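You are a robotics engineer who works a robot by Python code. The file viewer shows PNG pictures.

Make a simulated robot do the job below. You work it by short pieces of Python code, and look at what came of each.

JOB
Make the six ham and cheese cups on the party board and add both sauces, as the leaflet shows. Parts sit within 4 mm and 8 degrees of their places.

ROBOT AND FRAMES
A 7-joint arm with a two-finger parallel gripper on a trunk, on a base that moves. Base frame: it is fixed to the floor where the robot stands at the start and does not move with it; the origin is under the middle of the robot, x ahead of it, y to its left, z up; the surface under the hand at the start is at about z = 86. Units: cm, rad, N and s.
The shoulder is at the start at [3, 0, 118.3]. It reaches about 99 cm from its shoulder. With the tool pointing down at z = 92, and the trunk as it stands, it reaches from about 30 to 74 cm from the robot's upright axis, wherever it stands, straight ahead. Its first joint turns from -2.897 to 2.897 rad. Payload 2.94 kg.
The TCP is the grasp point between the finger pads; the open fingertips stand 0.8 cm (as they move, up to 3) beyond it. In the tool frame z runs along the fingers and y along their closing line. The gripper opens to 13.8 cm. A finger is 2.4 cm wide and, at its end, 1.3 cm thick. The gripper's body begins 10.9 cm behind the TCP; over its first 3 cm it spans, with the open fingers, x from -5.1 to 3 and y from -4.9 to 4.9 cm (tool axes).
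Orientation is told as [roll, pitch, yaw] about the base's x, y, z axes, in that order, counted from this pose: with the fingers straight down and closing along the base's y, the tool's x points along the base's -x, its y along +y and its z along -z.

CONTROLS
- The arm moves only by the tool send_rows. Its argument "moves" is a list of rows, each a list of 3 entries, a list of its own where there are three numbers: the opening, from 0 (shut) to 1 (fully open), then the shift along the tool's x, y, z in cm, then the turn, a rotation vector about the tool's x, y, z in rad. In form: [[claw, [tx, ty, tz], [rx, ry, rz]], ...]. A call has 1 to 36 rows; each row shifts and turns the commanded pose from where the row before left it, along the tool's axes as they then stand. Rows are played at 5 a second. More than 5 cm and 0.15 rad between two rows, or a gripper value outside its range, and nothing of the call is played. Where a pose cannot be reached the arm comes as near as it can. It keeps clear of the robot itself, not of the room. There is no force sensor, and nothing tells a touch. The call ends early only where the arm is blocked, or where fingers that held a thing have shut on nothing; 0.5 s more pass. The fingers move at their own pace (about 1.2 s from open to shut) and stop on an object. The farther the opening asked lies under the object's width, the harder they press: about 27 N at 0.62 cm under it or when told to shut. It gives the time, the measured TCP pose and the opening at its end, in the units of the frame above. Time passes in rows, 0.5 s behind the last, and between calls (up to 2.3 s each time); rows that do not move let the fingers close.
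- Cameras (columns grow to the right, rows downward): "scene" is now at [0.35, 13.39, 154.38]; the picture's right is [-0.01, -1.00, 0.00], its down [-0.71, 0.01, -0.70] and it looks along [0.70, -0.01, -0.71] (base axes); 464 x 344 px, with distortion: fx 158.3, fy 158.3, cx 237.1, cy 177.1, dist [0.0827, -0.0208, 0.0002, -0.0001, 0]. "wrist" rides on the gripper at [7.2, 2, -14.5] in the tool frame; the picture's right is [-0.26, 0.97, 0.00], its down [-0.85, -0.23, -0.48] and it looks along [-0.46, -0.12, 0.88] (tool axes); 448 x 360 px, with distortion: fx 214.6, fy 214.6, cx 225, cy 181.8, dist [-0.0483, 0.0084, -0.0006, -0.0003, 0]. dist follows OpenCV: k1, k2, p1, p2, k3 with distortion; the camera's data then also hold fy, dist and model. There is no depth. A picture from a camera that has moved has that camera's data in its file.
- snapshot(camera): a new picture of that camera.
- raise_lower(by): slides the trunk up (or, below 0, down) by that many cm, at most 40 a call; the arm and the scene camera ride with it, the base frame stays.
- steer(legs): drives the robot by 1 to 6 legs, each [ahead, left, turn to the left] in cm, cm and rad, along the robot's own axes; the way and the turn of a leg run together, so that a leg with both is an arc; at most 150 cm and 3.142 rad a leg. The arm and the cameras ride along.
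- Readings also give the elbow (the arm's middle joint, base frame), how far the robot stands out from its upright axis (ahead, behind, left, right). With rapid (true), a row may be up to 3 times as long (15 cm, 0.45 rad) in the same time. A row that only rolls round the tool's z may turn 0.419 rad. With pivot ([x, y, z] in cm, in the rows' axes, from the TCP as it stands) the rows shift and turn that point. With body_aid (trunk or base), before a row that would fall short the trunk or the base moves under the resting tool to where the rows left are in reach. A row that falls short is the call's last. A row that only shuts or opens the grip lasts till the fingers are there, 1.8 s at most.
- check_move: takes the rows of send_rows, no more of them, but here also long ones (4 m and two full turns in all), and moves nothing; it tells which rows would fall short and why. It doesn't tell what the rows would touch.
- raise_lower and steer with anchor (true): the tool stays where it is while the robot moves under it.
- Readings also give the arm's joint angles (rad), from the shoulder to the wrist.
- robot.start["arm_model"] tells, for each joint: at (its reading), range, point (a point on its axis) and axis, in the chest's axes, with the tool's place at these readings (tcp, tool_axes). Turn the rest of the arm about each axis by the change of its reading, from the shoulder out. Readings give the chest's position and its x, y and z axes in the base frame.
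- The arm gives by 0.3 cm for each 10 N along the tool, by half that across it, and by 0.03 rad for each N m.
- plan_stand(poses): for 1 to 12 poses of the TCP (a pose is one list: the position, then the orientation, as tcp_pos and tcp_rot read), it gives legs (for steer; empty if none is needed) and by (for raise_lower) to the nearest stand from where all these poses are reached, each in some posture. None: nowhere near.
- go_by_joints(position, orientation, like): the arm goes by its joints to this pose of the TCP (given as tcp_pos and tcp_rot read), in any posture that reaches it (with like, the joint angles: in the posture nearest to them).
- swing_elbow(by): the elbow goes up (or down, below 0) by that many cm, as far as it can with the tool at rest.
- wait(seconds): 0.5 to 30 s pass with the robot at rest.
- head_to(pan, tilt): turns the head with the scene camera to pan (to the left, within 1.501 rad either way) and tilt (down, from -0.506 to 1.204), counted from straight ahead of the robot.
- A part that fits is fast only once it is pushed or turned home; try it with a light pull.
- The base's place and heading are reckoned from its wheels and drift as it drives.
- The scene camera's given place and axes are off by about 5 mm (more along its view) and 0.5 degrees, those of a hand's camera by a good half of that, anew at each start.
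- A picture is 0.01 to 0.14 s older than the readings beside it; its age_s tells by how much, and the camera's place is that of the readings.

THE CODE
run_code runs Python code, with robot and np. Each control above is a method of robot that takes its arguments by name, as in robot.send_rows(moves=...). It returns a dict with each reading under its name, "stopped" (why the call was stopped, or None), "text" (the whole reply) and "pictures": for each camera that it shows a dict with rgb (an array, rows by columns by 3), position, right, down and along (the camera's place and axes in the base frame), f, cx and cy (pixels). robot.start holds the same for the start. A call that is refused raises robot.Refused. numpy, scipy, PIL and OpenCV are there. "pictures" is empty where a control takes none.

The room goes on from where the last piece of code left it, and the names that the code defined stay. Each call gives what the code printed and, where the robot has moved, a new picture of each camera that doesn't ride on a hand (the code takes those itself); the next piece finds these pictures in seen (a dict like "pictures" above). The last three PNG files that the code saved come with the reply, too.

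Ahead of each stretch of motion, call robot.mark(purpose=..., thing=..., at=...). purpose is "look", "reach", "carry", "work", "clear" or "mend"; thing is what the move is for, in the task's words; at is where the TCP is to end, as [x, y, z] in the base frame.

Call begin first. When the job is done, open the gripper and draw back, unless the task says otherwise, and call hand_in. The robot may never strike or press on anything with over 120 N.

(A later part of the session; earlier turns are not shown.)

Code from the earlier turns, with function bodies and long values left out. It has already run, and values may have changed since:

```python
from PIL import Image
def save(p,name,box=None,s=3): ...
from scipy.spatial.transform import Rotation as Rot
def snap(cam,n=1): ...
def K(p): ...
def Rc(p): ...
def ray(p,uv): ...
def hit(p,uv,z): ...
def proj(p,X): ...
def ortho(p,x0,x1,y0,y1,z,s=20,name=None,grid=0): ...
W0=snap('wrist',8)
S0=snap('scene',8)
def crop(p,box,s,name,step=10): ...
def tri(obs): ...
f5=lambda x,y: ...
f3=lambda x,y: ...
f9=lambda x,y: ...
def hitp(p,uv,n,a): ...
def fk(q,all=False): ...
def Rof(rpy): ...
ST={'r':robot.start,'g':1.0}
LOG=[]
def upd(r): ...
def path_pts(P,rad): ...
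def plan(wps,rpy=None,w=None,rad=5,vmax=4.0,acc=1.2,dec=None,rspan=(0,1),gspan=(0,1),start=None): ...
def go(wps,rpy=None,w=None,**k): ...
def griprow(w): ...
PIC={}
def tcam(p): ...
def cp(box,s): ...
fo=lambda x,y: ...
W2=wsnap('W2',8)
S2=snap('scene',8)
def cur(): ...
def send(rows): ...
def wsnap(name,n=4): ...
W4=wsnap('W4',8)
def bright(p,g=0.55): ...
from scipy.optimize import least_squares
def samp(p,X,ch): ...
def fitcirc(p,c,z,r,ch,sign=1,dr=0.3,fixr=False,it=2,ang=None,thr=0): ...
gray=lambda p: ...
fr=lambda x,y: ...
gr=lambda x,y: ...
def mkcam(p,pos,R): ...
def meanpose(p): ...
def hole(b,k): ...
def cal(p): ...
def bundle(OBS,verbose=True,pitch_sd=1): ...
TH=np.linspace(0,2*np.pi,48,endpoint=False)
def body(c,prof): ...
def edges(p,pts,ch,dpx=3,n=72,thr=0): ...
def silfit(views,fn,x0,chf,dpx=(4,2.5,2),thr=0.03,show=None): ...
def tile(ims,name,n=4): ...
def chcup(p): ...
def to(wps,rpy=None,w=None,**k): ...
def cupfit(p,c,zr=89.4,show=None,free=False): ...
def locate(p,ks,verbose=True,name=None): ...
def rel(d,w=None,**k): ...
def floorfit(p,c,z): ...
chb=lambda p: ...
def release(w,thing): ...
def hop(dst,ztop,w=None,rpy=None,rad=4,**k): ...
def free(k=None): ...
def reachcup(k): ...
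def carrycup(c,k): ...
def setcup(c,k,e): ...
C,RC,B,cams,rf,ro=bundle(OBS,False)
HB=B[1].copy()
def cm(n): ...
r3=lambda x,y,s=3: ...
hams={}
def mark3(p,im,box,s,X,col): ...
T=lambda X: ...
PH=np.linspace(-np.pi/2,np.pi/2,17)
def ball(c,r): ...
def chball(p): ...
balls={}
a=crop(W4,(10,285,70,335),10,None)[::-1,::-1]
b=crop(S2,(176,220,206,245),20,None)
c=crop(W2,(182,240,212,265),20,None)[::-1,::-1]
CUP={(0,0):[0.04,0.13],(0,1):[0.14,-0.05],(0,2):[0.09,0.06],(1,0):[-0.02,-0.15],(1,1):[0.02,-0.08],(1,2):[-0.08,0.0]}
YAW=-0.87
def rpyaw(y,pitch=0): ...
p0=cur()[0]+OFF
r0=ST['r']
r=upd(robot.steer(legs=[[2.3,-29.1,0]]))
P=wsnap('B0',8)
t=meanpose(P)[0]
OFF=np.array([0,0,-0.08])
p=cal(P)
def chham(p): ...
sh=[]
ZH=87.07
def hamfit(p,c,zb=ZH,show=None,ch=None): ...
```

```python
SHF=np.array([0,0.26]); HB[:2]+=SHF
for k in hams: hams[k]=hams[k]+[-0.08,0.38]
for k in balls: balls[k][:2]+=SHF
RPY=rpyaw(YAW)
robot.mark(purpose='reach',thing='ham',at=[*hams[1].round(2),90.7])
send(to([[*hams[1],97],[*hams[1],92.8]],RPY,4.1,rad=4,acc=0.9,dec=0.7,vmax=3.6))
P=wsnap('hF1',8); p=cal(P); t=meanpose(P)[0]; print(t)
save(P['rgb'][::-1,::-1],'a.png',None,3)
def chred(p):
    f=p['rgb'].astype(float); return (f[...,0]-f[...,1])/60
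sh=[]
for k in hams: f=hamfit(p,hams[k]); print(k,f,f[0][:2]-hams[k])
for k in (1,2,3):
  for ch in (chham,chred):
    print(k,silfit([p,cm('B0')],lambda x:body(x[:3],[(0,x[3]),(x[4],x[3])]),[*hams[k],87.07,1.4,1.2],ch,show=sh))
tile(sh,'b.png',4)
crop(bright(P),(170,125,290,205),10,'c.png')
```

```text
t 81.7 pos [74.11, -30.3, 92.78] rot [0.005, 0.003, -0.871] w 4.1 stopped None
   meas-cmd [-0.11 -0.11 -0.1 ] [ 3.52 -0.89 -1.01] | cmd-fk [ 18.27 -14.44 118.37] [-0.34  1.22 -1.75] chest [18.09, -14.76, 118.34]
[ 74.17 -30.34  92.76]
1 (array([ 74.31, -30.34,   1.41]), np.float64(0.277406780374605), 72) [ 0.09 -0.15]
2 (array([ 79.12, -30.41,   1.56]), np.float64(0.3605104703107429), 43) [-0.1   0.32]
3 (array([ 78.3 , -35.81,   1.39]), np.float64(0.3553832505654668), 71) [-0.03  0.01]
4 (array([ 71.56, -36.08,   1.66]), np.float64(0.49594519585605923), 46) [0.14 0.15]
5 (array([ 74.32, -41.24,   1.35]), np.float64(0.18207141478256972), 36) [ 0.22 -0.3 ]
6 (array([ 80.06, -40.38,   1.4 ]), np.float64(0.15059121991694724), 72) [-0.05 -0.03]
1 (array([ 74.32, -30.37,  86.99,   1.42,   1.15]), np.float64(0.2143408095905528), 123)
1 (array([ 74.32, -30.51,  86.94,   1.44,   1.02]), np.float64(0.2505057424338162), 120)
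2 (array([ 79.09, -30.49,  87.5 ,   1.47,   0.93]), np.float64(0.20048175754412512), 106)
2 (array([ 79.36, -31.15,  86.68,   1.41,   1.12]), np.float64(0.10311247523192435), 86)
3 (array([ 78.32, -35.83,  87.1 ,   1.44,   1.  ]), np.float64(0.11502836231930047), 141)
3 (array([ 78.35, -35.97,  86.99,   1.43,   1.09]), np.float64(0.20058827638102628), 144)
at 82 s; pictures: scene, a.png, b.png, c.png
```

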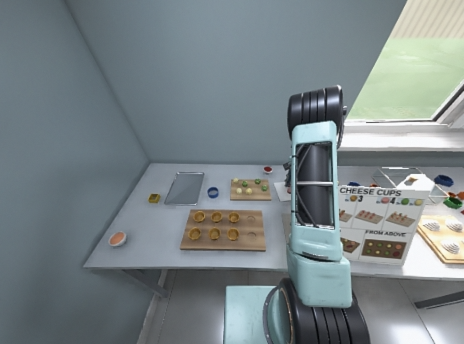

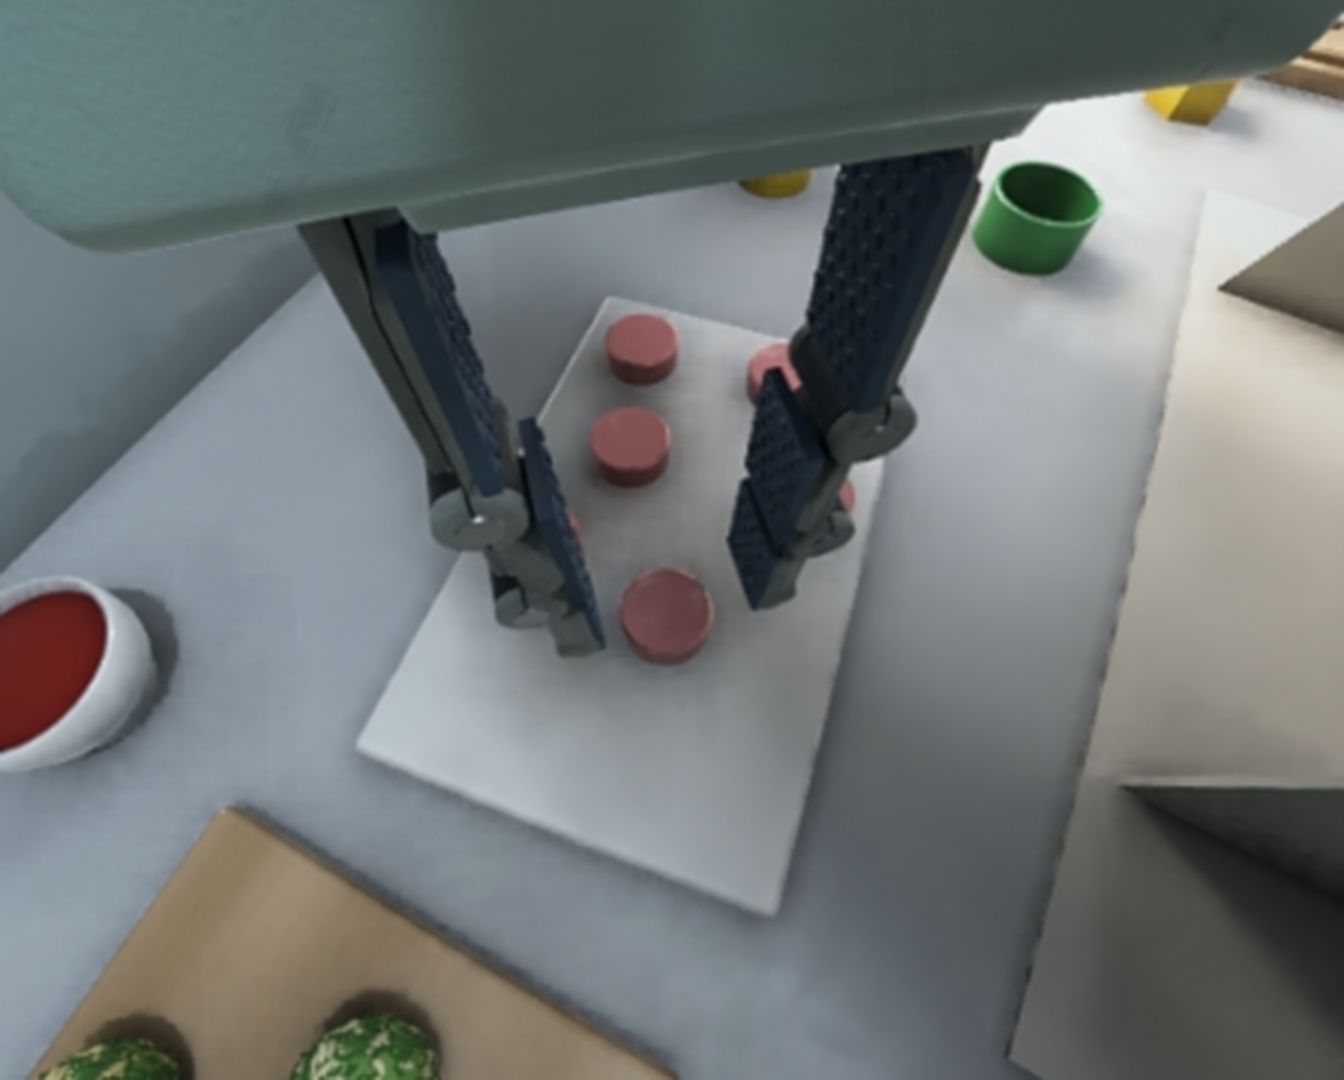

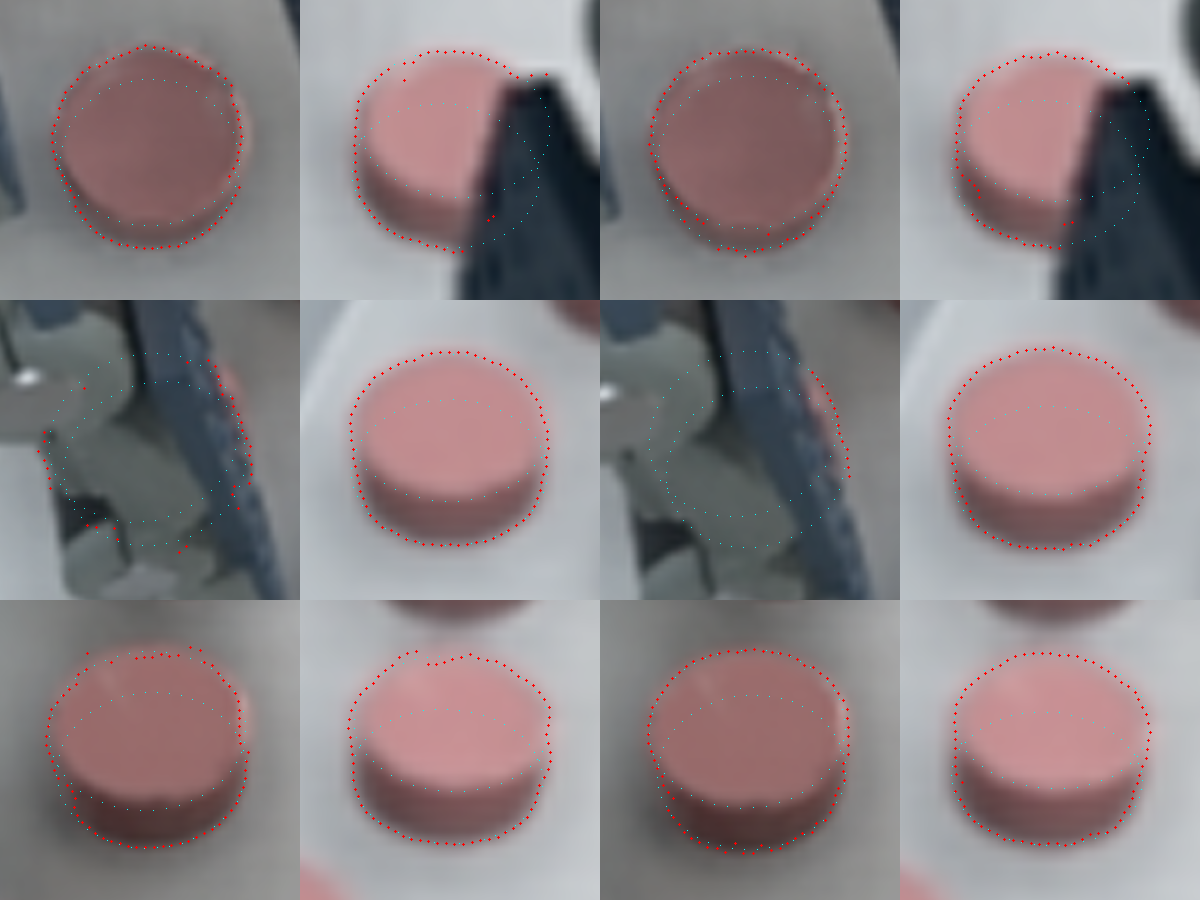

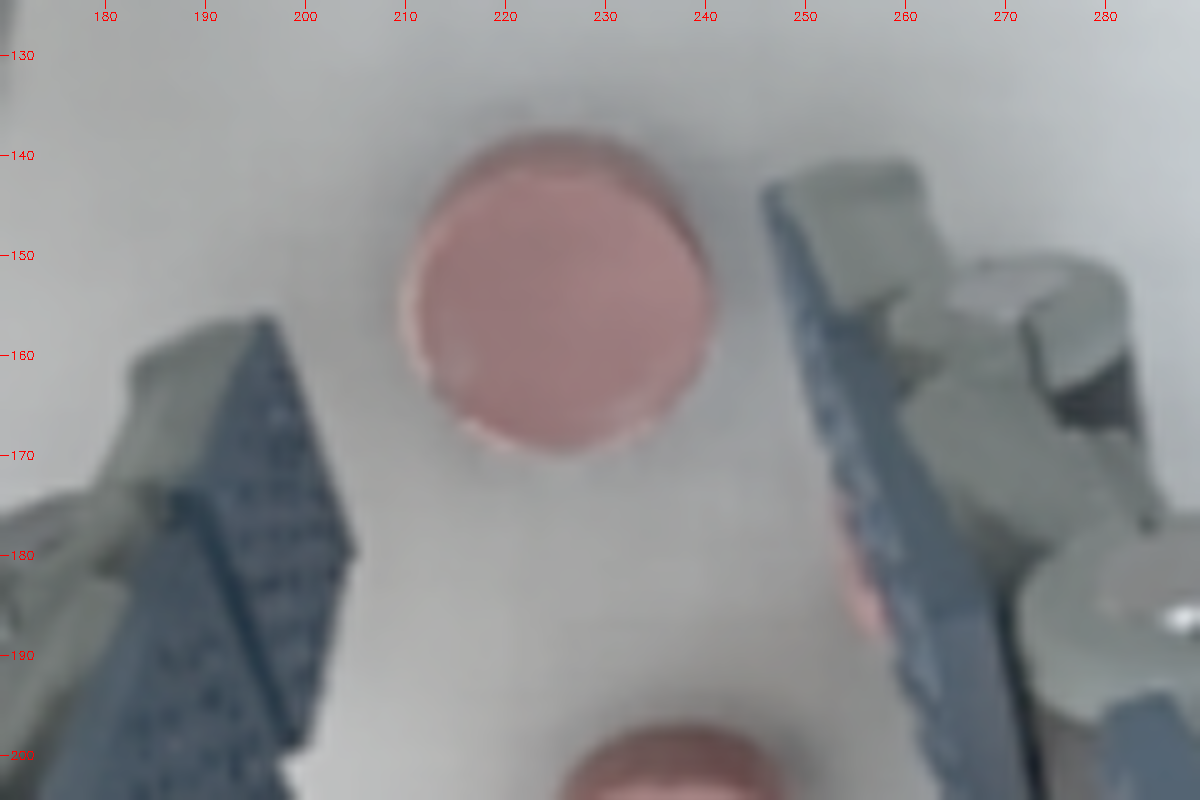

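```python
ct=mkcam(W0,C,RC)
s=least_squares(lambda x:(proj(ct,[[1.18+x[1],-x[2],x[0]],[-1.18+x[1],-x[2],x[0]],[1.18+x[1],x[2],x[0]]])-[(196.7,155.7),(205.3,179.5),(245.3,143)]).ravel(),[2.9,0,2.1]); print(s.x,s.fun)
ZH=87.0
def hamfit(p,c,zb=ZH,show=None): return silfit([p],lambda x:body([x[0],x[1],zb],[(0.05,x[2]),(1.12,x[2])]),[c[0],c[1],1.42],chred,dpx=(5,3,2),show=show)
def down_ham(k):
    P=PIC['hF%d'%k]; t=meanpose(P)[0]; f=hamfit(cal(P),hams[k]); e=f[0][:2]-t[:2]; print(f,e)
    assert np.abs(e).max()<0.5 and abs(f[0][2]-1.42)<.08
    p0=cur()[0]; dz=90.5-OFF[2]-p0[2]; e=e*.85
    send(plan([p0+[e[0],e[1],dz*.4],p0+[e[0],e[1],dz]],acc=0.5,rad=0.5))
    P=wsnap('hG%d'%k); t=meanpose(P)[0]; f=hamfit(cal(P),hams[k]); e=f[0][:2]-t[:2]; print(f,e,t)
    save(P['rgb'][::-1,::-1],'b.png',(120,110,340,260),4)
    assert np.abs(e).max()<0.3 and abs(t[2]-90.5)<.2
down_ham(1)
send([griprow(2.45)])
P=wsnap('hH1'); t=meanpose(P)[0]; f=hamfit(cal(P),hams[1]); print(f,f[0][:2]-t[:2],t)
save(P['rgb'][::-1,::-1],'a.png',(120,110,340,260),4)
```

```text
[2.66 0.09 2.1 ] [ 0.05 -0.08 -0.08  0.01  0.01  0.07]
(array([ 74.31, -30.46,   1.44]), np.float64(0.26958249581160487), 68) [ 0.14 -0.12]
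t 83.0 pos [74.22, -30.53, 90.36] rot [0.005, 0.001, -0.871] w 4.1 stopped None
   meas-cmd [-0.12 -0.24 -0.22] [ 1.99 -2.18 -1.  ] | cmd-fk [ 18.2  -14.49 118.37] [-1.14 -0.89 -1.41] chest [18.1, -14.76, 118.34]
(array([ 74.23, -30.51,   1.42]), np.float64(0.3139878490695871), 66) [0.01 0.01] [ 74.22 -30.51  90.37]
t 84.1 pos [74.23, -30.52, 90.36] rot [0.005, 0.001, -0.871] w 2.88 stopped None
   meas-cmd [-0.11 -0.23 -0.22] [ 1.99 -2.18 -1.  ] | cmd-fk [ 18.2  -14.49 118.37] [-1.14 -0.89 -1.41] chest [18.09, -14.76, 118.34]
(array([ 74.23, -30.48,   1.44]), np.float64(0.3016575425663426), 72) [0.   0.03] [ 74.23 -30.51  90.37]
at 84 s; pictures: scene, b.png, a.png
```

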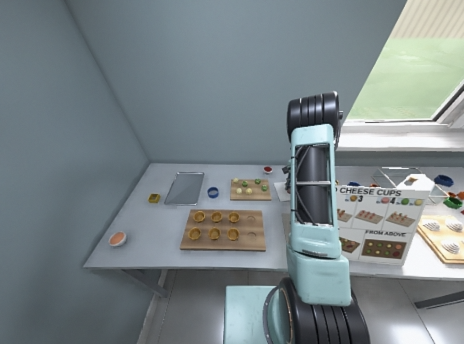

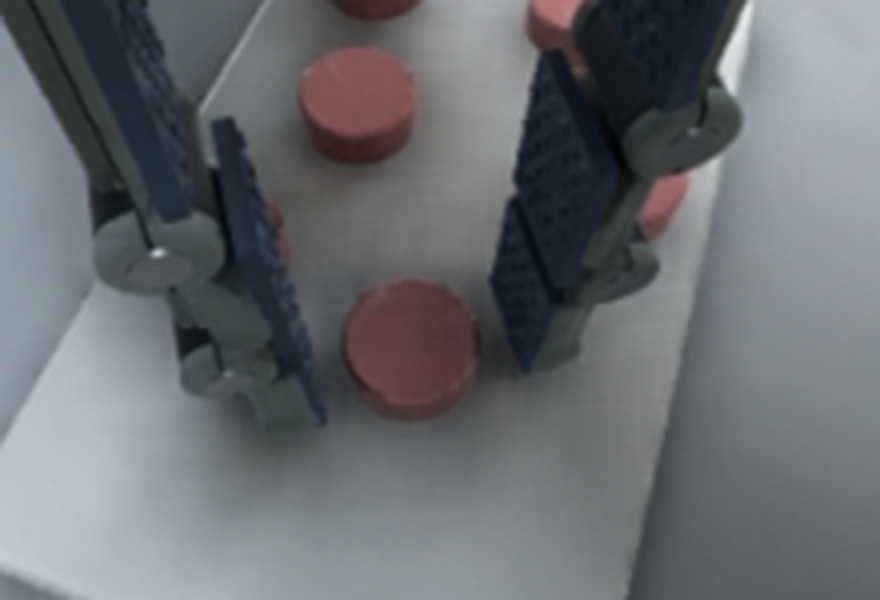

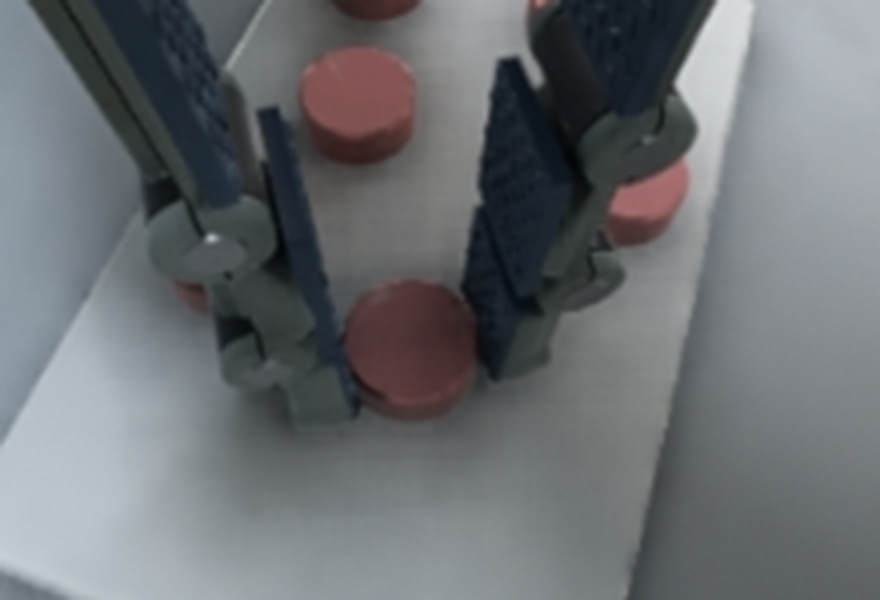

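```python
OFF=np.array([-0.11,-0.17,-0.15])
def cuppos(k): return hole(HB,k)[:2]+CUP[k]
def rimfit(p,k,show=None): return silfit([p],lambda x:body([x[0],x[1],90.96],[(0,2.55),(-1,2.1)]),cuppos(k),chcup,dpx=(5,3,2.5),show=show)
def rowpts(rows):
    p,R=cur();o=[]
    for g,d,dr in rows:
        p=p+R@np.array(d,float); R=R@Rot.from_rotvec(dr).as_matrix(); o.append(p+OFF)
    return np.array(o)
def leafclear(rows):
    o=rowpts(rows); return np.hypot(np.maximum(o[:,0]-57.2,0),np.maximum(o[:,1]+23.1,0)).min()
def viapts(a,b,z):
    a=np.array(a[:2]);b=np.array(b[:2]);c=np.array([57.2,-23.1]);u=(b-a)/np.linalg.norm(b-a);q=a+u*((c-a)@u);d=np.linalg.norm(q-c)
    return [] if d>12 else [[*(c+(q-c)/d*13.5),z]]
def hop2(dst,z1,z2,w=None,rpy=None,**k):
    p0=cur()[0]+OFF; v=viapts(p0,dst,(z1+z2)/2)
    k.setdefault('dec',0.7); k.setdefault('acc',0.9); k.setdefault('vmax',4)
    rows=to([[p0[0],p0[1],z1]]+v+[[dst[0],dst[1],z2],dst],RPY if rpy is None else rpy,w,rad=[4]+[10]*len(v)+[4],**k)
    print('leaflet clearance',leafclear(rows),len(rows)); assert leafclear(rows)>10.5
    return rows
def carry_ham(n,k):
    P=PIC['hH%d'%n]; t=meanpose(P)[0]; d=hamfit(cal(P),t)[0][:2]-t[:2]; ST['dh']=t[2]-ZH
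    assert 2.6<ST['r']['gripper_width']<3.05
    c=cuppos(k)
    robot.mark(purpose='carry',thing='ham',at=[*c.round(2),94.15])
    send(hop2([*(c-d),95.6],98.5,99.5))
    return check_ham('hP%d'%n,k)
def check_ham(name,k):
    P=wsnap(name); p=cal(P); t=meanpose(P)[0]; sh=[]
    f=hamfit(p,t,t[2]-ST['dh'],show=sh); g=rimfit(p,k,sh); e=g[0]-f[0][:2]
    print('ham',f,'in hand',f[0][:2]-t[:2],'cup',g,g[0]-cuppos(k),'err',e,'z',t[2])
    tile(sh,'b.png'); save(P['rgb'][::-1,::-1],'a.png',None,2)
    return e
e=carry_ham(1,(0,0))
```

```text
leaflet clearance 13.190881108069519 21
t 88.6 pos [48.93, 16.5, 95.61] rot [0.005, 0.001, -0.871] w 2.88 stopped None
   meas-cmd [-0.05 -0.26 -0.14] [ 1.99 -2.18 -1.  ] | cmd-fk [ 18.12 -14.43 118.39] [-1.29  0.39 -2.21] chest [18.1, -14.76, 118.38]
ham (array([48.97, 16.52,  1.47]), np.float64(0.3788926466842213), 71) in hand [-0.    0.02] cup (array([48.78, 16.6 ]), np.float64(0.3757593737149705), 35) [-0.09 -0.01] err [-0.19  0.08] z 95.56715776008609
at 89 s; pictures: scene, b.png, a.png
```

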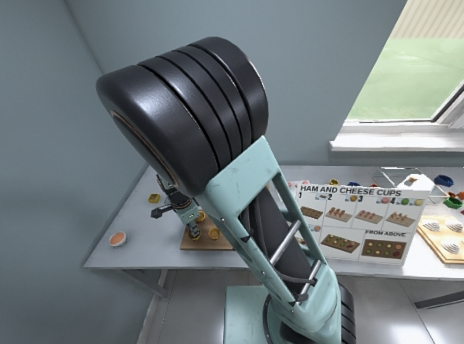

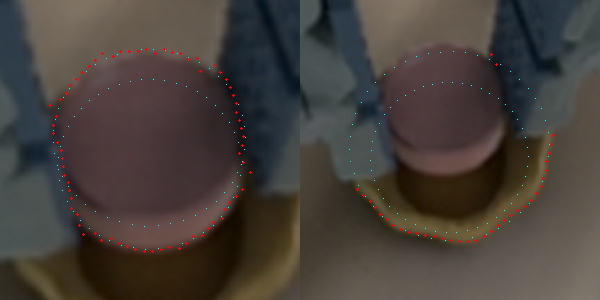

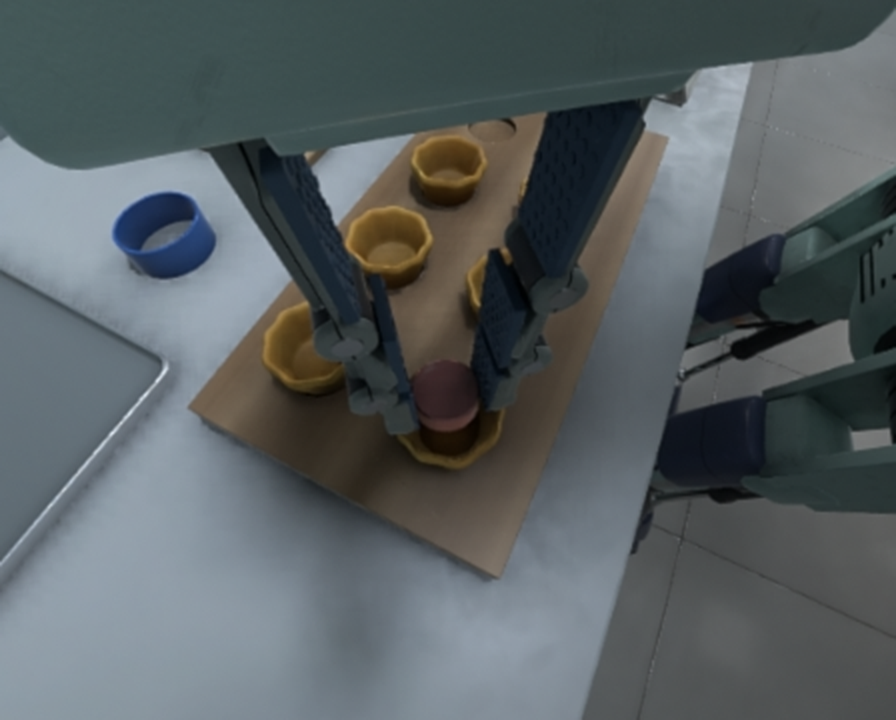

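```python
p=cal(PIC['hP1'])
for k in [(1,0),(1,1),(1,2)]: print(k,rimfit(p,k)[0]-cuppos(k))
def lower(e,z,zm,gain=0.7):
    p0=cur()[0]; dz=0.5*(z-zm)+0.5*(z-OFF[2]-p0[2]); e=np.array(e)*gain
    send(plan([p0+[e[0],e[1],dz*.45],p0+[e[0],e[1],dz]],acc=0.4,rad=0.5))
lower(e,94.15,meanpose(PIC['hP1'])[0][2])
e=check_ham('hQ1',(0,0))
p=cal(PIC['hQ1'])
for k in [(1,0),(1,1),(1,2)]: print(k,rimfit(p,k)[0]-cuppos(k))
```

```text
(1, 0) [-0.02 -0.15]
(1, 1) [-0.01 -0.13]
(1, 2) [ 0.01 -0.16]
t 89.7 pos [48.84, 16.64, 94.18] rot [0.005, 0.001, -0.871] w 2.88 stopped None
   meas-cmd [-0.01 -0.18 -0.14] [ 1.99 -2.18 -1.  ] | cmd-fk [ 18.11 -14.5  118.42] [-1.35  0.73 -3.3 ] chest [18.09, -14.76, 118.38]
ham (array([48.83, 16.69,  1.46]), np.float64(0.4604444770213689), 70) in hand [-0.01  0.02] cup (array([48.72, 16.65]), np.float64(0.538231035402287), 30) [-0.15  0.04] err [-0.11 -0.03] z 94.17989445931225
(1, 0) [-0.1  -0.13]
(1, 1) [-0.07 -0.1 ]
(1, 2) [ 0.17 -0.4 ]
at 90 s; pictures: scene, b.png, a.png
```

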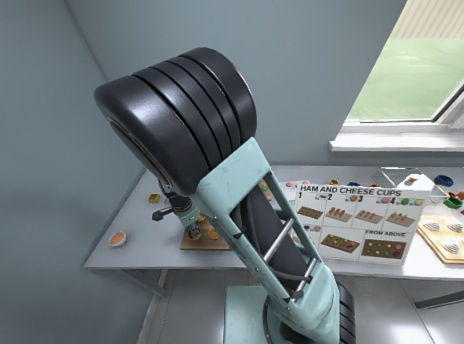

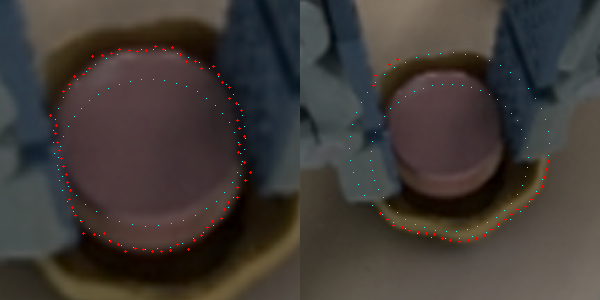

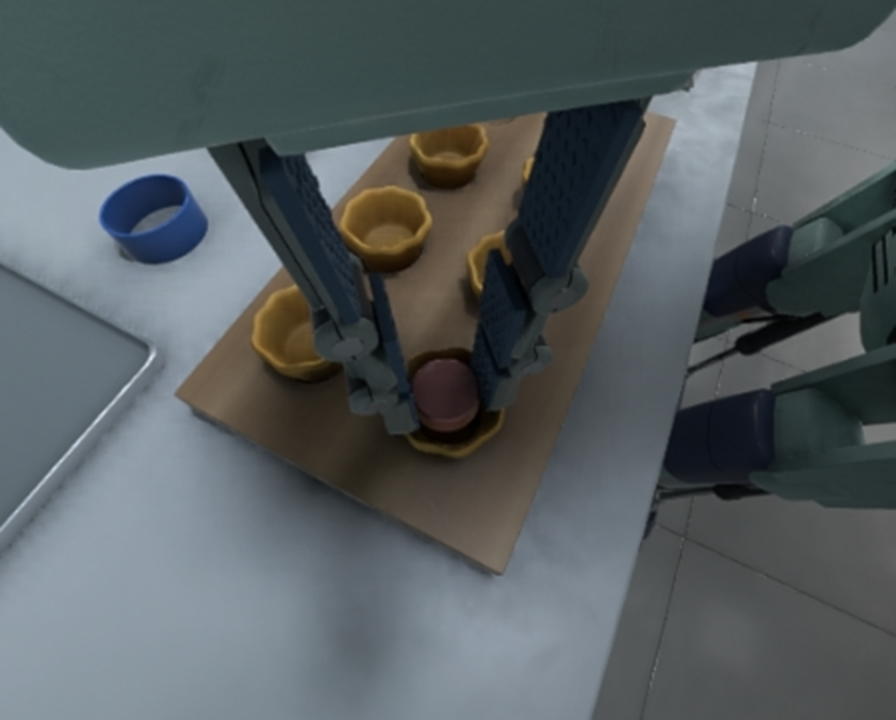

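```python
def after(name,k):
    P=wsnap(name,8); p=cal(P); sh=[]
    g=rimfit(p,k,sh)
    chp=lambda p:(p['rgb'][...,2].astype(float)-.6*p['rgb'][...,1])/30
    f=silfit([p],lambda x:body([x[0],x[1],88.9],[(0.05,x[2]),(1.12,x[2])]),[*g[0],1.42],chp,dpx=(5,3,2),show=sh)
    print('cup',g[0]-cuppos(k),'ham',f,'ham-cup',f[0][:2]-g[0])
    tile(sh,'b.png'); save(bright(P,.7)['rgb'][::-1,::-1],'a.png',(170,150,280,245),7)
release(4.1,'ham')
after('hR1',(0,0))
```

```text
t 90.2 pos [48.84, 16.63, 94.17] rot [0.005, 0.001, -0.871] w 4.08 stopped None
   meas-cmd [-0.01 -0.19 -0.15] [ 1.99 -2.18 -1.  ] | cmd-fk [ 18.11 -14.5  118.42] [-1.35  0.73 -3.3 ] chest [18.1, -14.76, 118.38]
cup [-0.16 -0.01] ham (array([48.9 , 16.51,  1.28]), np.float64(0.4659760661354255), 71) ham-cup [ 0.19 -0.1 ]
at 90 s; pictures: scene, b.png, a.png
```

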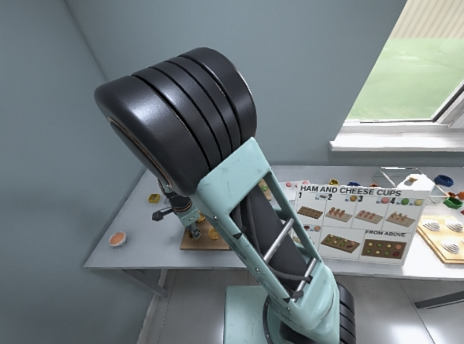

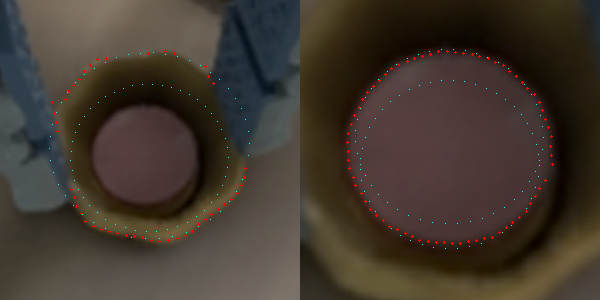

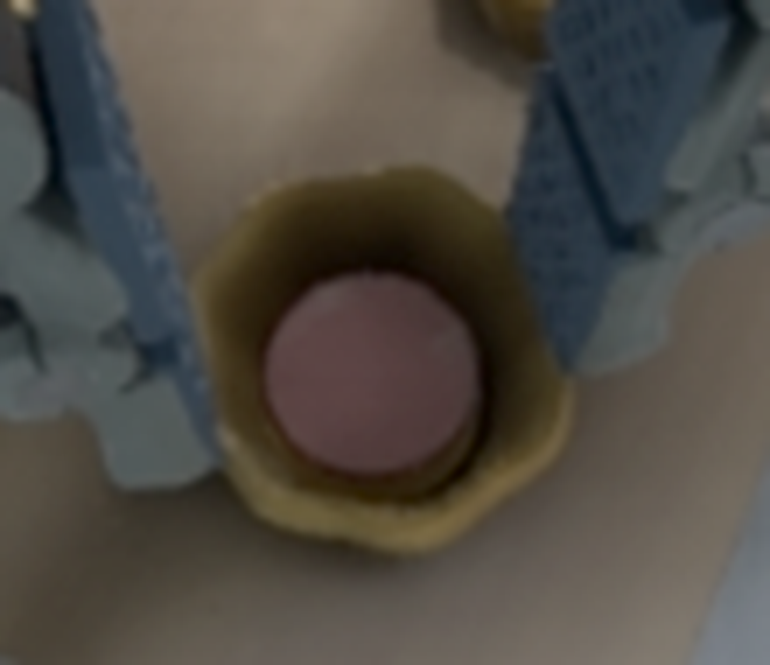

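```python
chp=lambda p:(p['rgb'][...,2].astype(float)-.6*p['rgb'][...,1])/30
def disc(x,r):
    R=Rot.from_rotvec([x[3],x[4],0]).as_matrix(); return np.c_[r*np.cos(TH),r*np.sin(TH),0*TH]@R.T+x[:3]
def after(name,k):
    P=PIC[name] if name in PIC else wsnap(name,8); p=cal(P); sh=[]
    g=rimfit(p,k,sh)
    f=silfit([p],lambda x:disc([x[0],x[1],90.0,x[2],x[3]],x[4]),[*g[0],0,0,1.4],chp,dpx=(5,3,2),show=sh)
    print('cup',g[0]-cuppos(k),'ham',f,'ham-cup',f[0][:2]-g[0])
    save(bright(P,.7)['rgb'][::-1,::-1],'c.png',(170,150,280,245),5)
after('hR1',(0,0))
HB[:2]+=[-0.06,-0.08]; OFF=np.array([-0.06,-0.2,-0.15])
for k in hams: hams[k]=hams[k]+[0.02,-0.2]
def pick_ham(n):
    robot.mark(purpose='reach',thing='ham',at=[*hams[n].round(2),90.5])
    send(hop2([*hams[n],92.7],99.5,97,4.1))
    wsnap('hF%d'%n)
    down_ham(n)
    send([griprow(2.45)])
    wsnap('hH%d'%n)
pick_ham(2)
e=carry_ham(2,(1,0))
```

```text
cup [-0.16 -0.01] ham (array([48.84, 16.65, -0.02, -0.  ,  1.38]), np.float64(0.09918590473341382), 72) ham-cup [0.12 0.04]
leaflet clearance 14.371240467703695 21
t 94.8 pos [79.32, -30.92, 92.69] rot [0.005, 0.003, -0.871] w 4.08 stopped None
   meas-cmd [ 0.02 -0.19 -0.16] [ 3.52 -0.89 -1.01] | cmd-fk [ 18.08 -14.52 118.34] [-1.58 -0.93  0.42] chest [18.1, -14.77, 118.31]
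(array([ 79.19, -30.91,   1.45]), np.float64(0.1943650490356461), 71) [-0.07 -0.05]
t 96.0 pos [79.23, -30.79, 90.6] rot [0.005, 0.003, -0.871] w 4.08 stopped None
   meas-cmd [-0.   -0.02 -0.05] [ 3.52 -0.89 -1.01] | cmd-fk [ 18.17 -14.57 118.29] [-0.3   0.15 -2.01] chest [18.09, -14.76, 118.31]
(array([ 79.22, -30.83,   1.44]), np.float64(0.2267094024057723), 67) [ 0.03 -0.03] [ 79.2  -30.79  90.6 ]
t 96.8 pos [79.24, -30.78, 90.61] rot [0.005, 0.001, -0.871] w 2.89 stopped None
   meas-cmd [ 0.01 -0.01 -0.04] [ 1.99 -2.18 -1.  ] | cmd-fk [ 18.17 -14.57 118.29] [-0.3   0.15 -2.01] chest [18.1, -14.76, 118.31]
leaflet clearance 16.464419824606207 21
t 101.3 pos [56.71, 16.44, 95.73] rot [0.005, 0.003, -0.871] w 2.89 stopped None
   meas-cmd [-0.07  0.13 -0.02] [ 3.52 -0.89 -1.01] | cmd-fk [ 18.26 -14.69 118.36] [-1.44  2.99 -0.62] chest [18.09, -14.75, 118.37]
ham (array([56.7 , 16.35,  1.48]), np.float64(0.4309876459394957), 70) in hand [ 0.   -0.04] cup (array([56.74, 16.17]), np.float64(0.5005958901942904), 37) [-0.02  0.12] err [ 0.03 -0.18] z 95.74860220392821
at 101 s; pictures: scene, c.png, b.png, a.png
```

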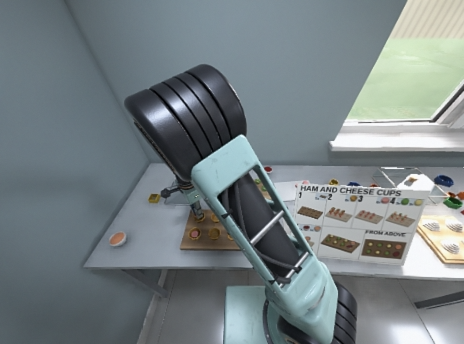

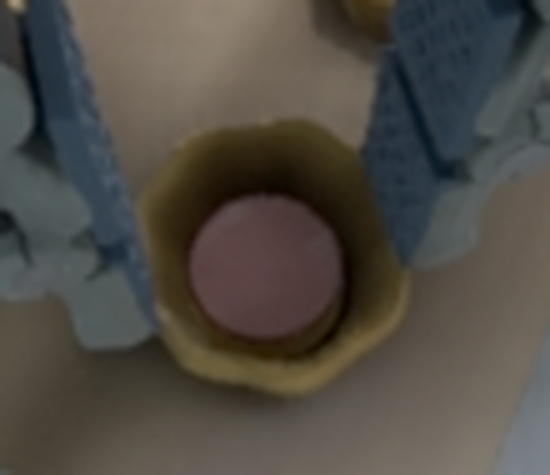

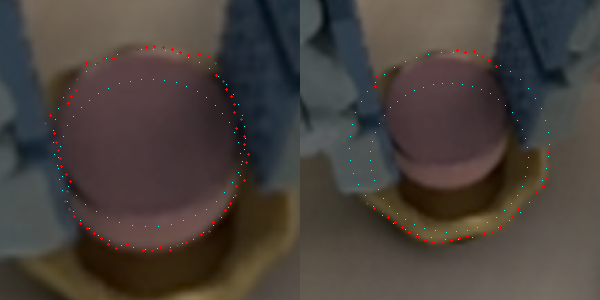

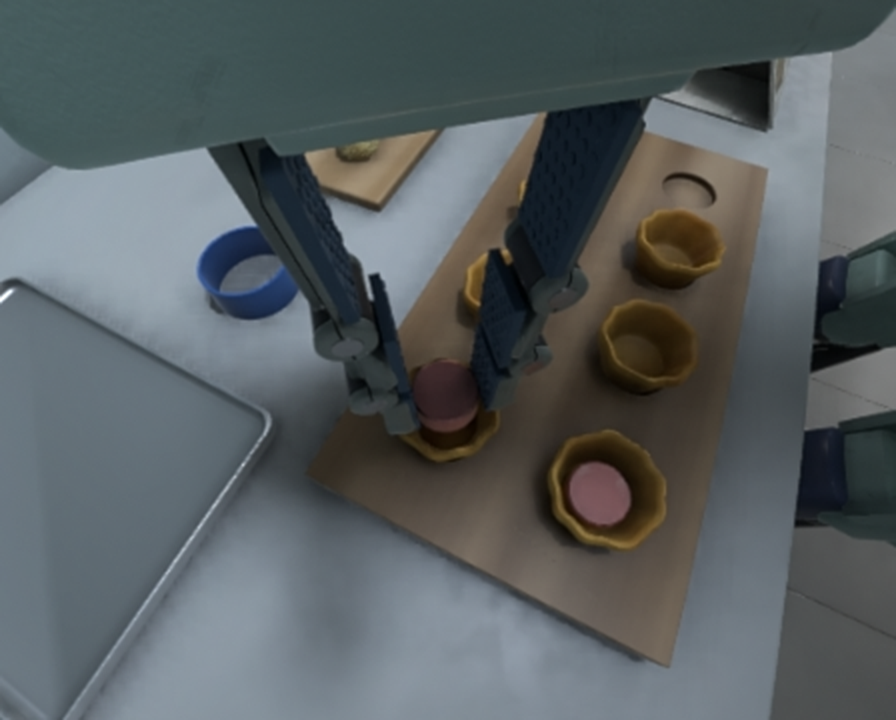

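```python
def put_ham(n,k,e):
    assert np.abs(e).max()<0.4
    lower(e,94.15,meanpose(PIC['hP%d'%n])[0][2],0.75)
    e=check_ham('hQ%d'%n,k)
    assert np.linalg.norm(e)<0.17 and meanpose(PIC['hQ%d'%n])[0][2]<94.4, 'not centred'
    release(4.1,'ham')
    after('hR%d'%n,k)
print(silfit([cm('hR1'),cm('hP2')],lambda x:disc(x,x[5]),[48.84,16.65,90,0,0,1.38],chp))
put_ham(2,(1,0),e)
```

```text
(array([48.82, 16.72, 90.09, -0.01,  0.02,  1.38]), np.float64(0.2847773224751151), 144)
t 102.4 pos [56.79, 16.0, 94.22] rot [0.005, 0.003, -0.871] w 2.89 stopped None
   meas-cmd [-0.02 -0.18 -0.01] [ 3.52 -0.89 -1.01] | cmd-fk [ 18.11 -14.69 118.32] [ 1.37 -1.29 -0.22] chest [18.1, -14.76, 118.37]
ham (array([56.78, 16.04,  1.46]), np.float64(0.4552620617286962), 72) in hand [ 0.02 -0.03] cup (array([56.71, 16.08]), np.float64(0.5036051233772696), 31) [-0.04  0.03] err [-0.06  0.04] z 94.18329009475453
t 102.9 pos [56.77, 15.99, 94.21] rot [0.005, 0.003, -0.871] w 4.09 stopped None
   meas-cmd [-0.04 -0.19 -0.02] [ 3.52 -0.89 -1.01] | cmd-fk [ 18.19 -14.61 118.36] [ 0.11  0.21 -0.62] chest [18.1, -14.76, 118.37]
cup [-0.03  0.03] ham (array([56.79, 16.05, -0.05, -0.02,  1.38]), np.float64(0.17516254001907328), 72) ham-cup [ 0.06 -0.04]
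at 103 s; pictures: scene, b.png, a.png, c.png
```

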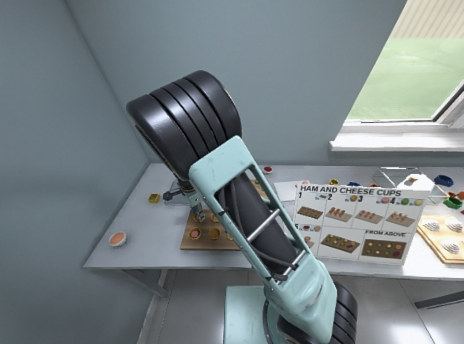

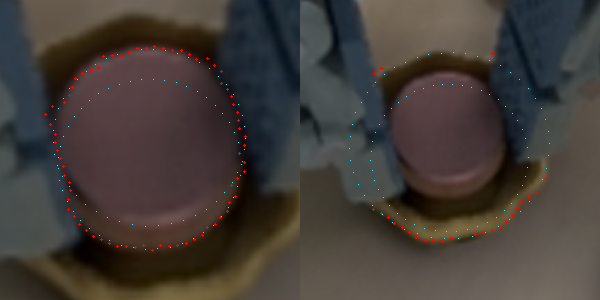

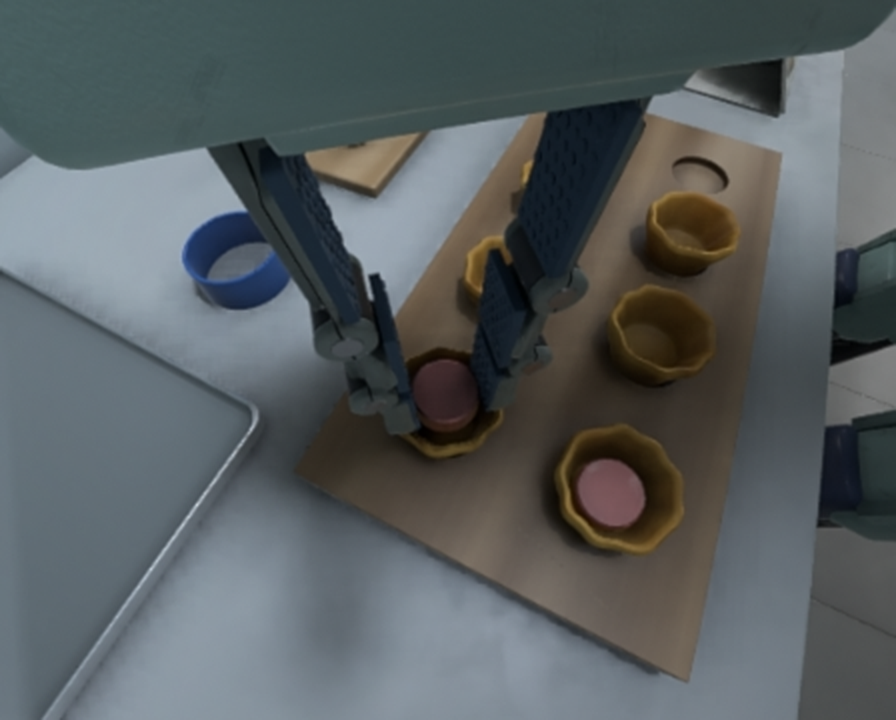

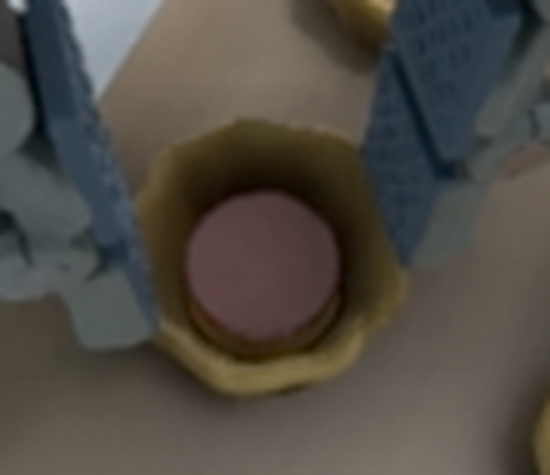

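```python
OFF=np.array([-0.03,-0.12,-0.08])
def down_ham(k):
    P=PIC['hF%d'%k]; t=meanpose(P)[0]; f=hamfit(cal(P),hams[k]); e=f[0][:2]-t[:2]; print(f,e)
    assert np.abs(e).max()<0.5 and abs(f[0][2]-1.42)<.08
    p0=cur()[0]; dz=90.45-OFF[2]-p0[2]; e=e*.75
    send(plan([p0+[e[0],e[1],dz*.4],p0+[e[0],e[1],dz]],acc=0.5,rad=0.5))
    P=wsnap('hG%d'%k); t=meanpose(P)[0]; f=hamfit(cal(P),hams[k]); e=f[0][:2]-t[:2]; print(f,e,t)
    save(P['rgb'][::-1,::-1],'b.png',(120,110,340,260),4)
    assert np.abs(e).max()<0.3 and abs(t[2]-90.42)<.25
pick_ham(3)
e=carry_ham(3,(0,1))
put_ham(3,(0,1),e)
```

```text
leaflet clearance 14.658018497877599 21
t 107.5 pos [78.32, -35.99, 92.74] rot [0.005, 0.003, -0.871] w 4.09 stopped None
   meas-cmd [-0.06 -0.09 -0.04] [ 3.52 -0.89 -1.01] | cmd-fk [ 18.3  -14.62 118.29] [ 0.62  1.66 -0.99] chest [18.09, -14.76, 118.3]
(array([ 78.35, -35.92,   1.42]), np.float64(0.1893273360134078), 72) [0.07 0.03]
t 108.8 pos [78.38, -35.88, 90.49] rot [0.005, 0.003, -0.871] w 4.09 stopped None
   meas-cmd [-0.05 -0.01 -0.04] [ 3.52 -0.89 -1.01] | cmd-fk [ 18.21 -14.69 118.32] [0.1  1.71 1.47] chest [18.1, -14.76, 118.29]
(array([ 78.3 , -35.87,   1.43]), np.float64(0.2674651018147358), 66) [-0.06 -0.01] [ 78.37 -35.86  90.47]
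t 109.6 pos [78.3, -36.0, 90.51] rot [0.005, 0.003, -0.871] w 2.89 stopped None
   meas-cmd [-0.13 -0.13 -0.02] [ 3.52 -0.89 -1.01] | cmd-fk [ 18.16 -14.68 118.2 ] [-0.16 -0.27  1.47] chest [18.1, -14.76, 118.29]
leaflet clearance 13.014631792585897 21
t 114.1 pos [48.71, 8.33, 95.56] rot [0.001, 0.003, -0.87] w 2.89 stopped None
   meas-cmd [-0.05 -0.08 -0.12] [0.94 2.17 0.  ] | cmd-fk [ 18.23 -14.58 118.21] [-0.41  1.56  0.08] chest [18.09, -14.76, 118.3]
ham (array([48.66,  8.37,  1.45]), np.float64(0.4398350152600301), 69) in hand [-0.04  0.07] cup (array([48.7,  8.4]), np.float64(0.4507263092659741), 38) [-0.    0.06] err [0.04 0.03] z 95.67828922801093
t 115.4 pos [48.68, 8.36, 94.12] rot [0.001, 0.001, -0.872] w 2.89 stopped None
   meas-cmd [-0.11 -0.07 -0.07] [-0.59  0.88 -2.  ] | cmd-fk [ 18.2  -14.69 118.23] [ 0.9  -0.29 -0.17] chest [18.09, -14.76, 118.3]
ham (array([48.58,  8.4 ,  1.45]), np.float64(0.36953683053912556), 71) in hand [-0.02  0.05] cup (array([48.56,  8.36]), np.float64(0.35539506220357), 31) [-0.15  0.02] err [-0.02 -0.04] z 94.14018548538652
t 115.9 pos [48.7, 8.36, 94.11] rot [0.001, 0.001, -0.872] w 4.06 stopped None
   meas-cmd [-0.09 -0.07 -0.08] [-0.59  0.88 -2.  ] | cmd-fk [ 18.18 -14.66 118.23] [ 0.9  -0.3  -0.17] chest [18.1, -14.76, 118.3]
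cup [-0.18 -0.02] ham (array([48.6 ,  8.38, -0.02, -0.01,  1.38]), np.float64(0.11559818847108261), 72) ham-cup [0.07 0.05]
at 116 s; pictures: scene, b.png, a.png, c.png
```

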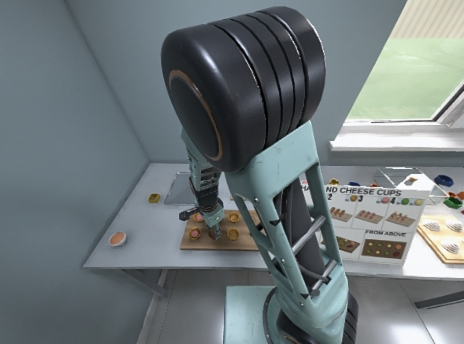

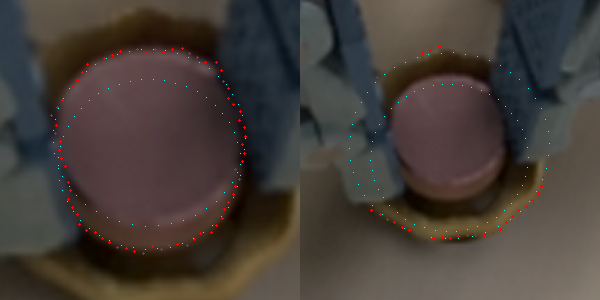

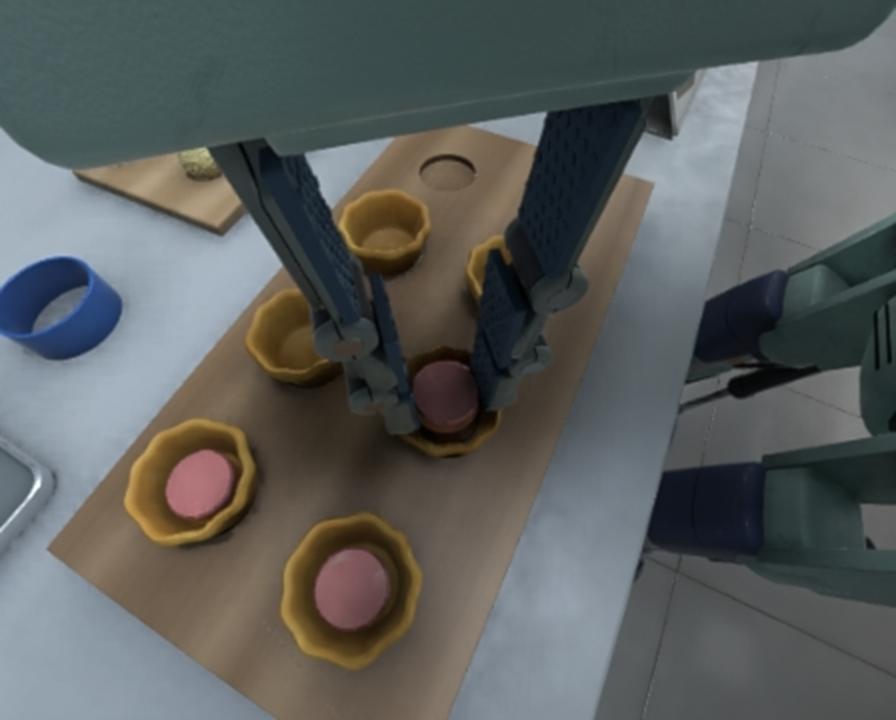

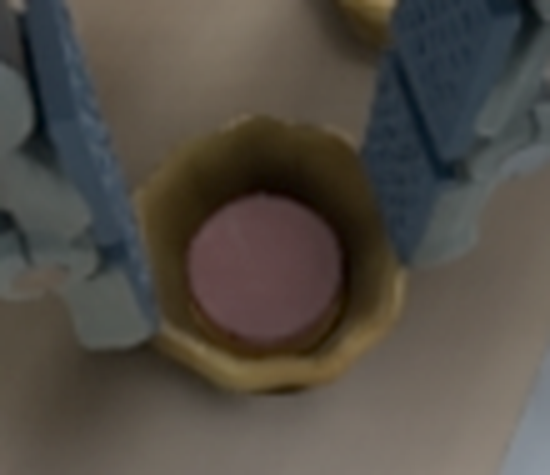

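```python
print([ (l[2]['elbow'],l[2]['joint angles']) for l in LOG[-5:-4]])
OFF=np.array([-0.06,-0.09,-0.06])
pick_ham(4)
e=carry_ham(4,(1,1))
put_ham(4,(1,1),e)
```

```text
[([52.34, -20.16, 135.5], [0.134, 0.986, -0.382, 1.279, 0.394, 0.951, 0.279])]
leaflet clearance 12.07105136829987 20
t 120.5 pos [71.49, -36.48, 92.77] rot [0.001, 0.001, -0.872] w 4.06 stopped None
   meas-cmd [-0.01 -0.15  0.01] [-0.59  0.88 -2.  ] | cmd-fk [ 18.24 -14.53 118.3 ] [ 0.78 -0.25 -0.35] chest [18.09, -14.76, 118.36]
(array([ 71.55, -36.6 ,   1.39]), np.float64(0.5029576939627063), 70) [ 0.1  -0.17]
t 121.9 pos [71.54, -36.58, 90.5] rot [0.001, 0.001, -0.872] w 4.06 stopped None
   meas-cmd [-0.04 -0.12 -0.01] [-0.59  0.88 -2.  ] | cmd-fk [ 18.22 -14.47 118.3 ] [ 0.81  0.45 -1.76] chest [18.1, -14.77, 118.32]
(array([ 71.48, -36.57,   1.44]), np.float64(0.21223812774265127), 64) [-0.02  0.08] [ 71.5  -36.65  90.48]
t 122.7 pos [71.55, -36.57, 90.5] rot [0.001, 0.001, -0.872] w 2.89 stopped None
   meas-cmd [-0.03 -0.11 -0.01] [-0.59  0.88 -2.  ] | cmd-fk [ 18.22 -14.47 118.3 ] [ 0.81  0.45 -1.76] chest [18.09, -14.76, 118.32]
leaflet clearance 12.661643112231966 20
t 127.0 pos [56.83, 7.96, 95.52] rot [0.001, 0.001, -0.872] w 2.89 stopped None
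   meas-cmd [ 0.12 -0.21 -0.14] [-0.59  0.88 -2.  ] | cmd-fk [ 18.22 -14.46 118.38] [-0.45  2.31 -1.58] chest [18.1, -14.76, 118.36]
ham (array([56.71,  8.06,  1.45]), np.float64(0.4399929962655875), 70) in hand [-0.06  0.08] cup (array([56.67,  8.18]), np.float64(0.5905253885223942), 38) [0.07 0.07] err [-0.04  0.12] z 95.5503765841068
t 128.1 pos [56.8, 8.07, 94.19] rot [0.001, 0.001, -0.872] w 2.89 stopped None
   meas-cmd [ 0.12 -0.19 -0.04] [-0.59  0.88 -2.  ] | cmd-fk [ 18.17 -14.6  118.35] [ 1.42  0.29 -1.41] chest [18.1, -14.76, 118.36]
ham (array([56.63,  8.13,  1.46]), np.float64(0.4760156952577006), 69) in hand [-0.07  0.07] cup (array([56.65,  8.12]), np.float64(0.4265864932265231), 34) [0.05 0.01] err [ 0.02 -0.01] z 94.1251370807382
t 128.9 pos [56.55, 8.0, 94.19] rot [0.001, 0.001, -0.872] w 4.14 stopped None
   meas-cmd [-0.13 -0.26 -0.04] [-0.59  0.88 -2.  ] | cmd-fk [ 18.2  -14.41 118.37] [-0.01  1.4  -0.66] chest [18.1, -14.76, 118.36]
cup [-0.07  0.04] ham (array([56.44,  8.06, -0.11, -0.05,  1.38]), np.float64(0.19148694738062488), 72) ham-cup [-0.09 -0.1 ]
at 129 s; pictures: scene, b.png, a.png, c.png
```

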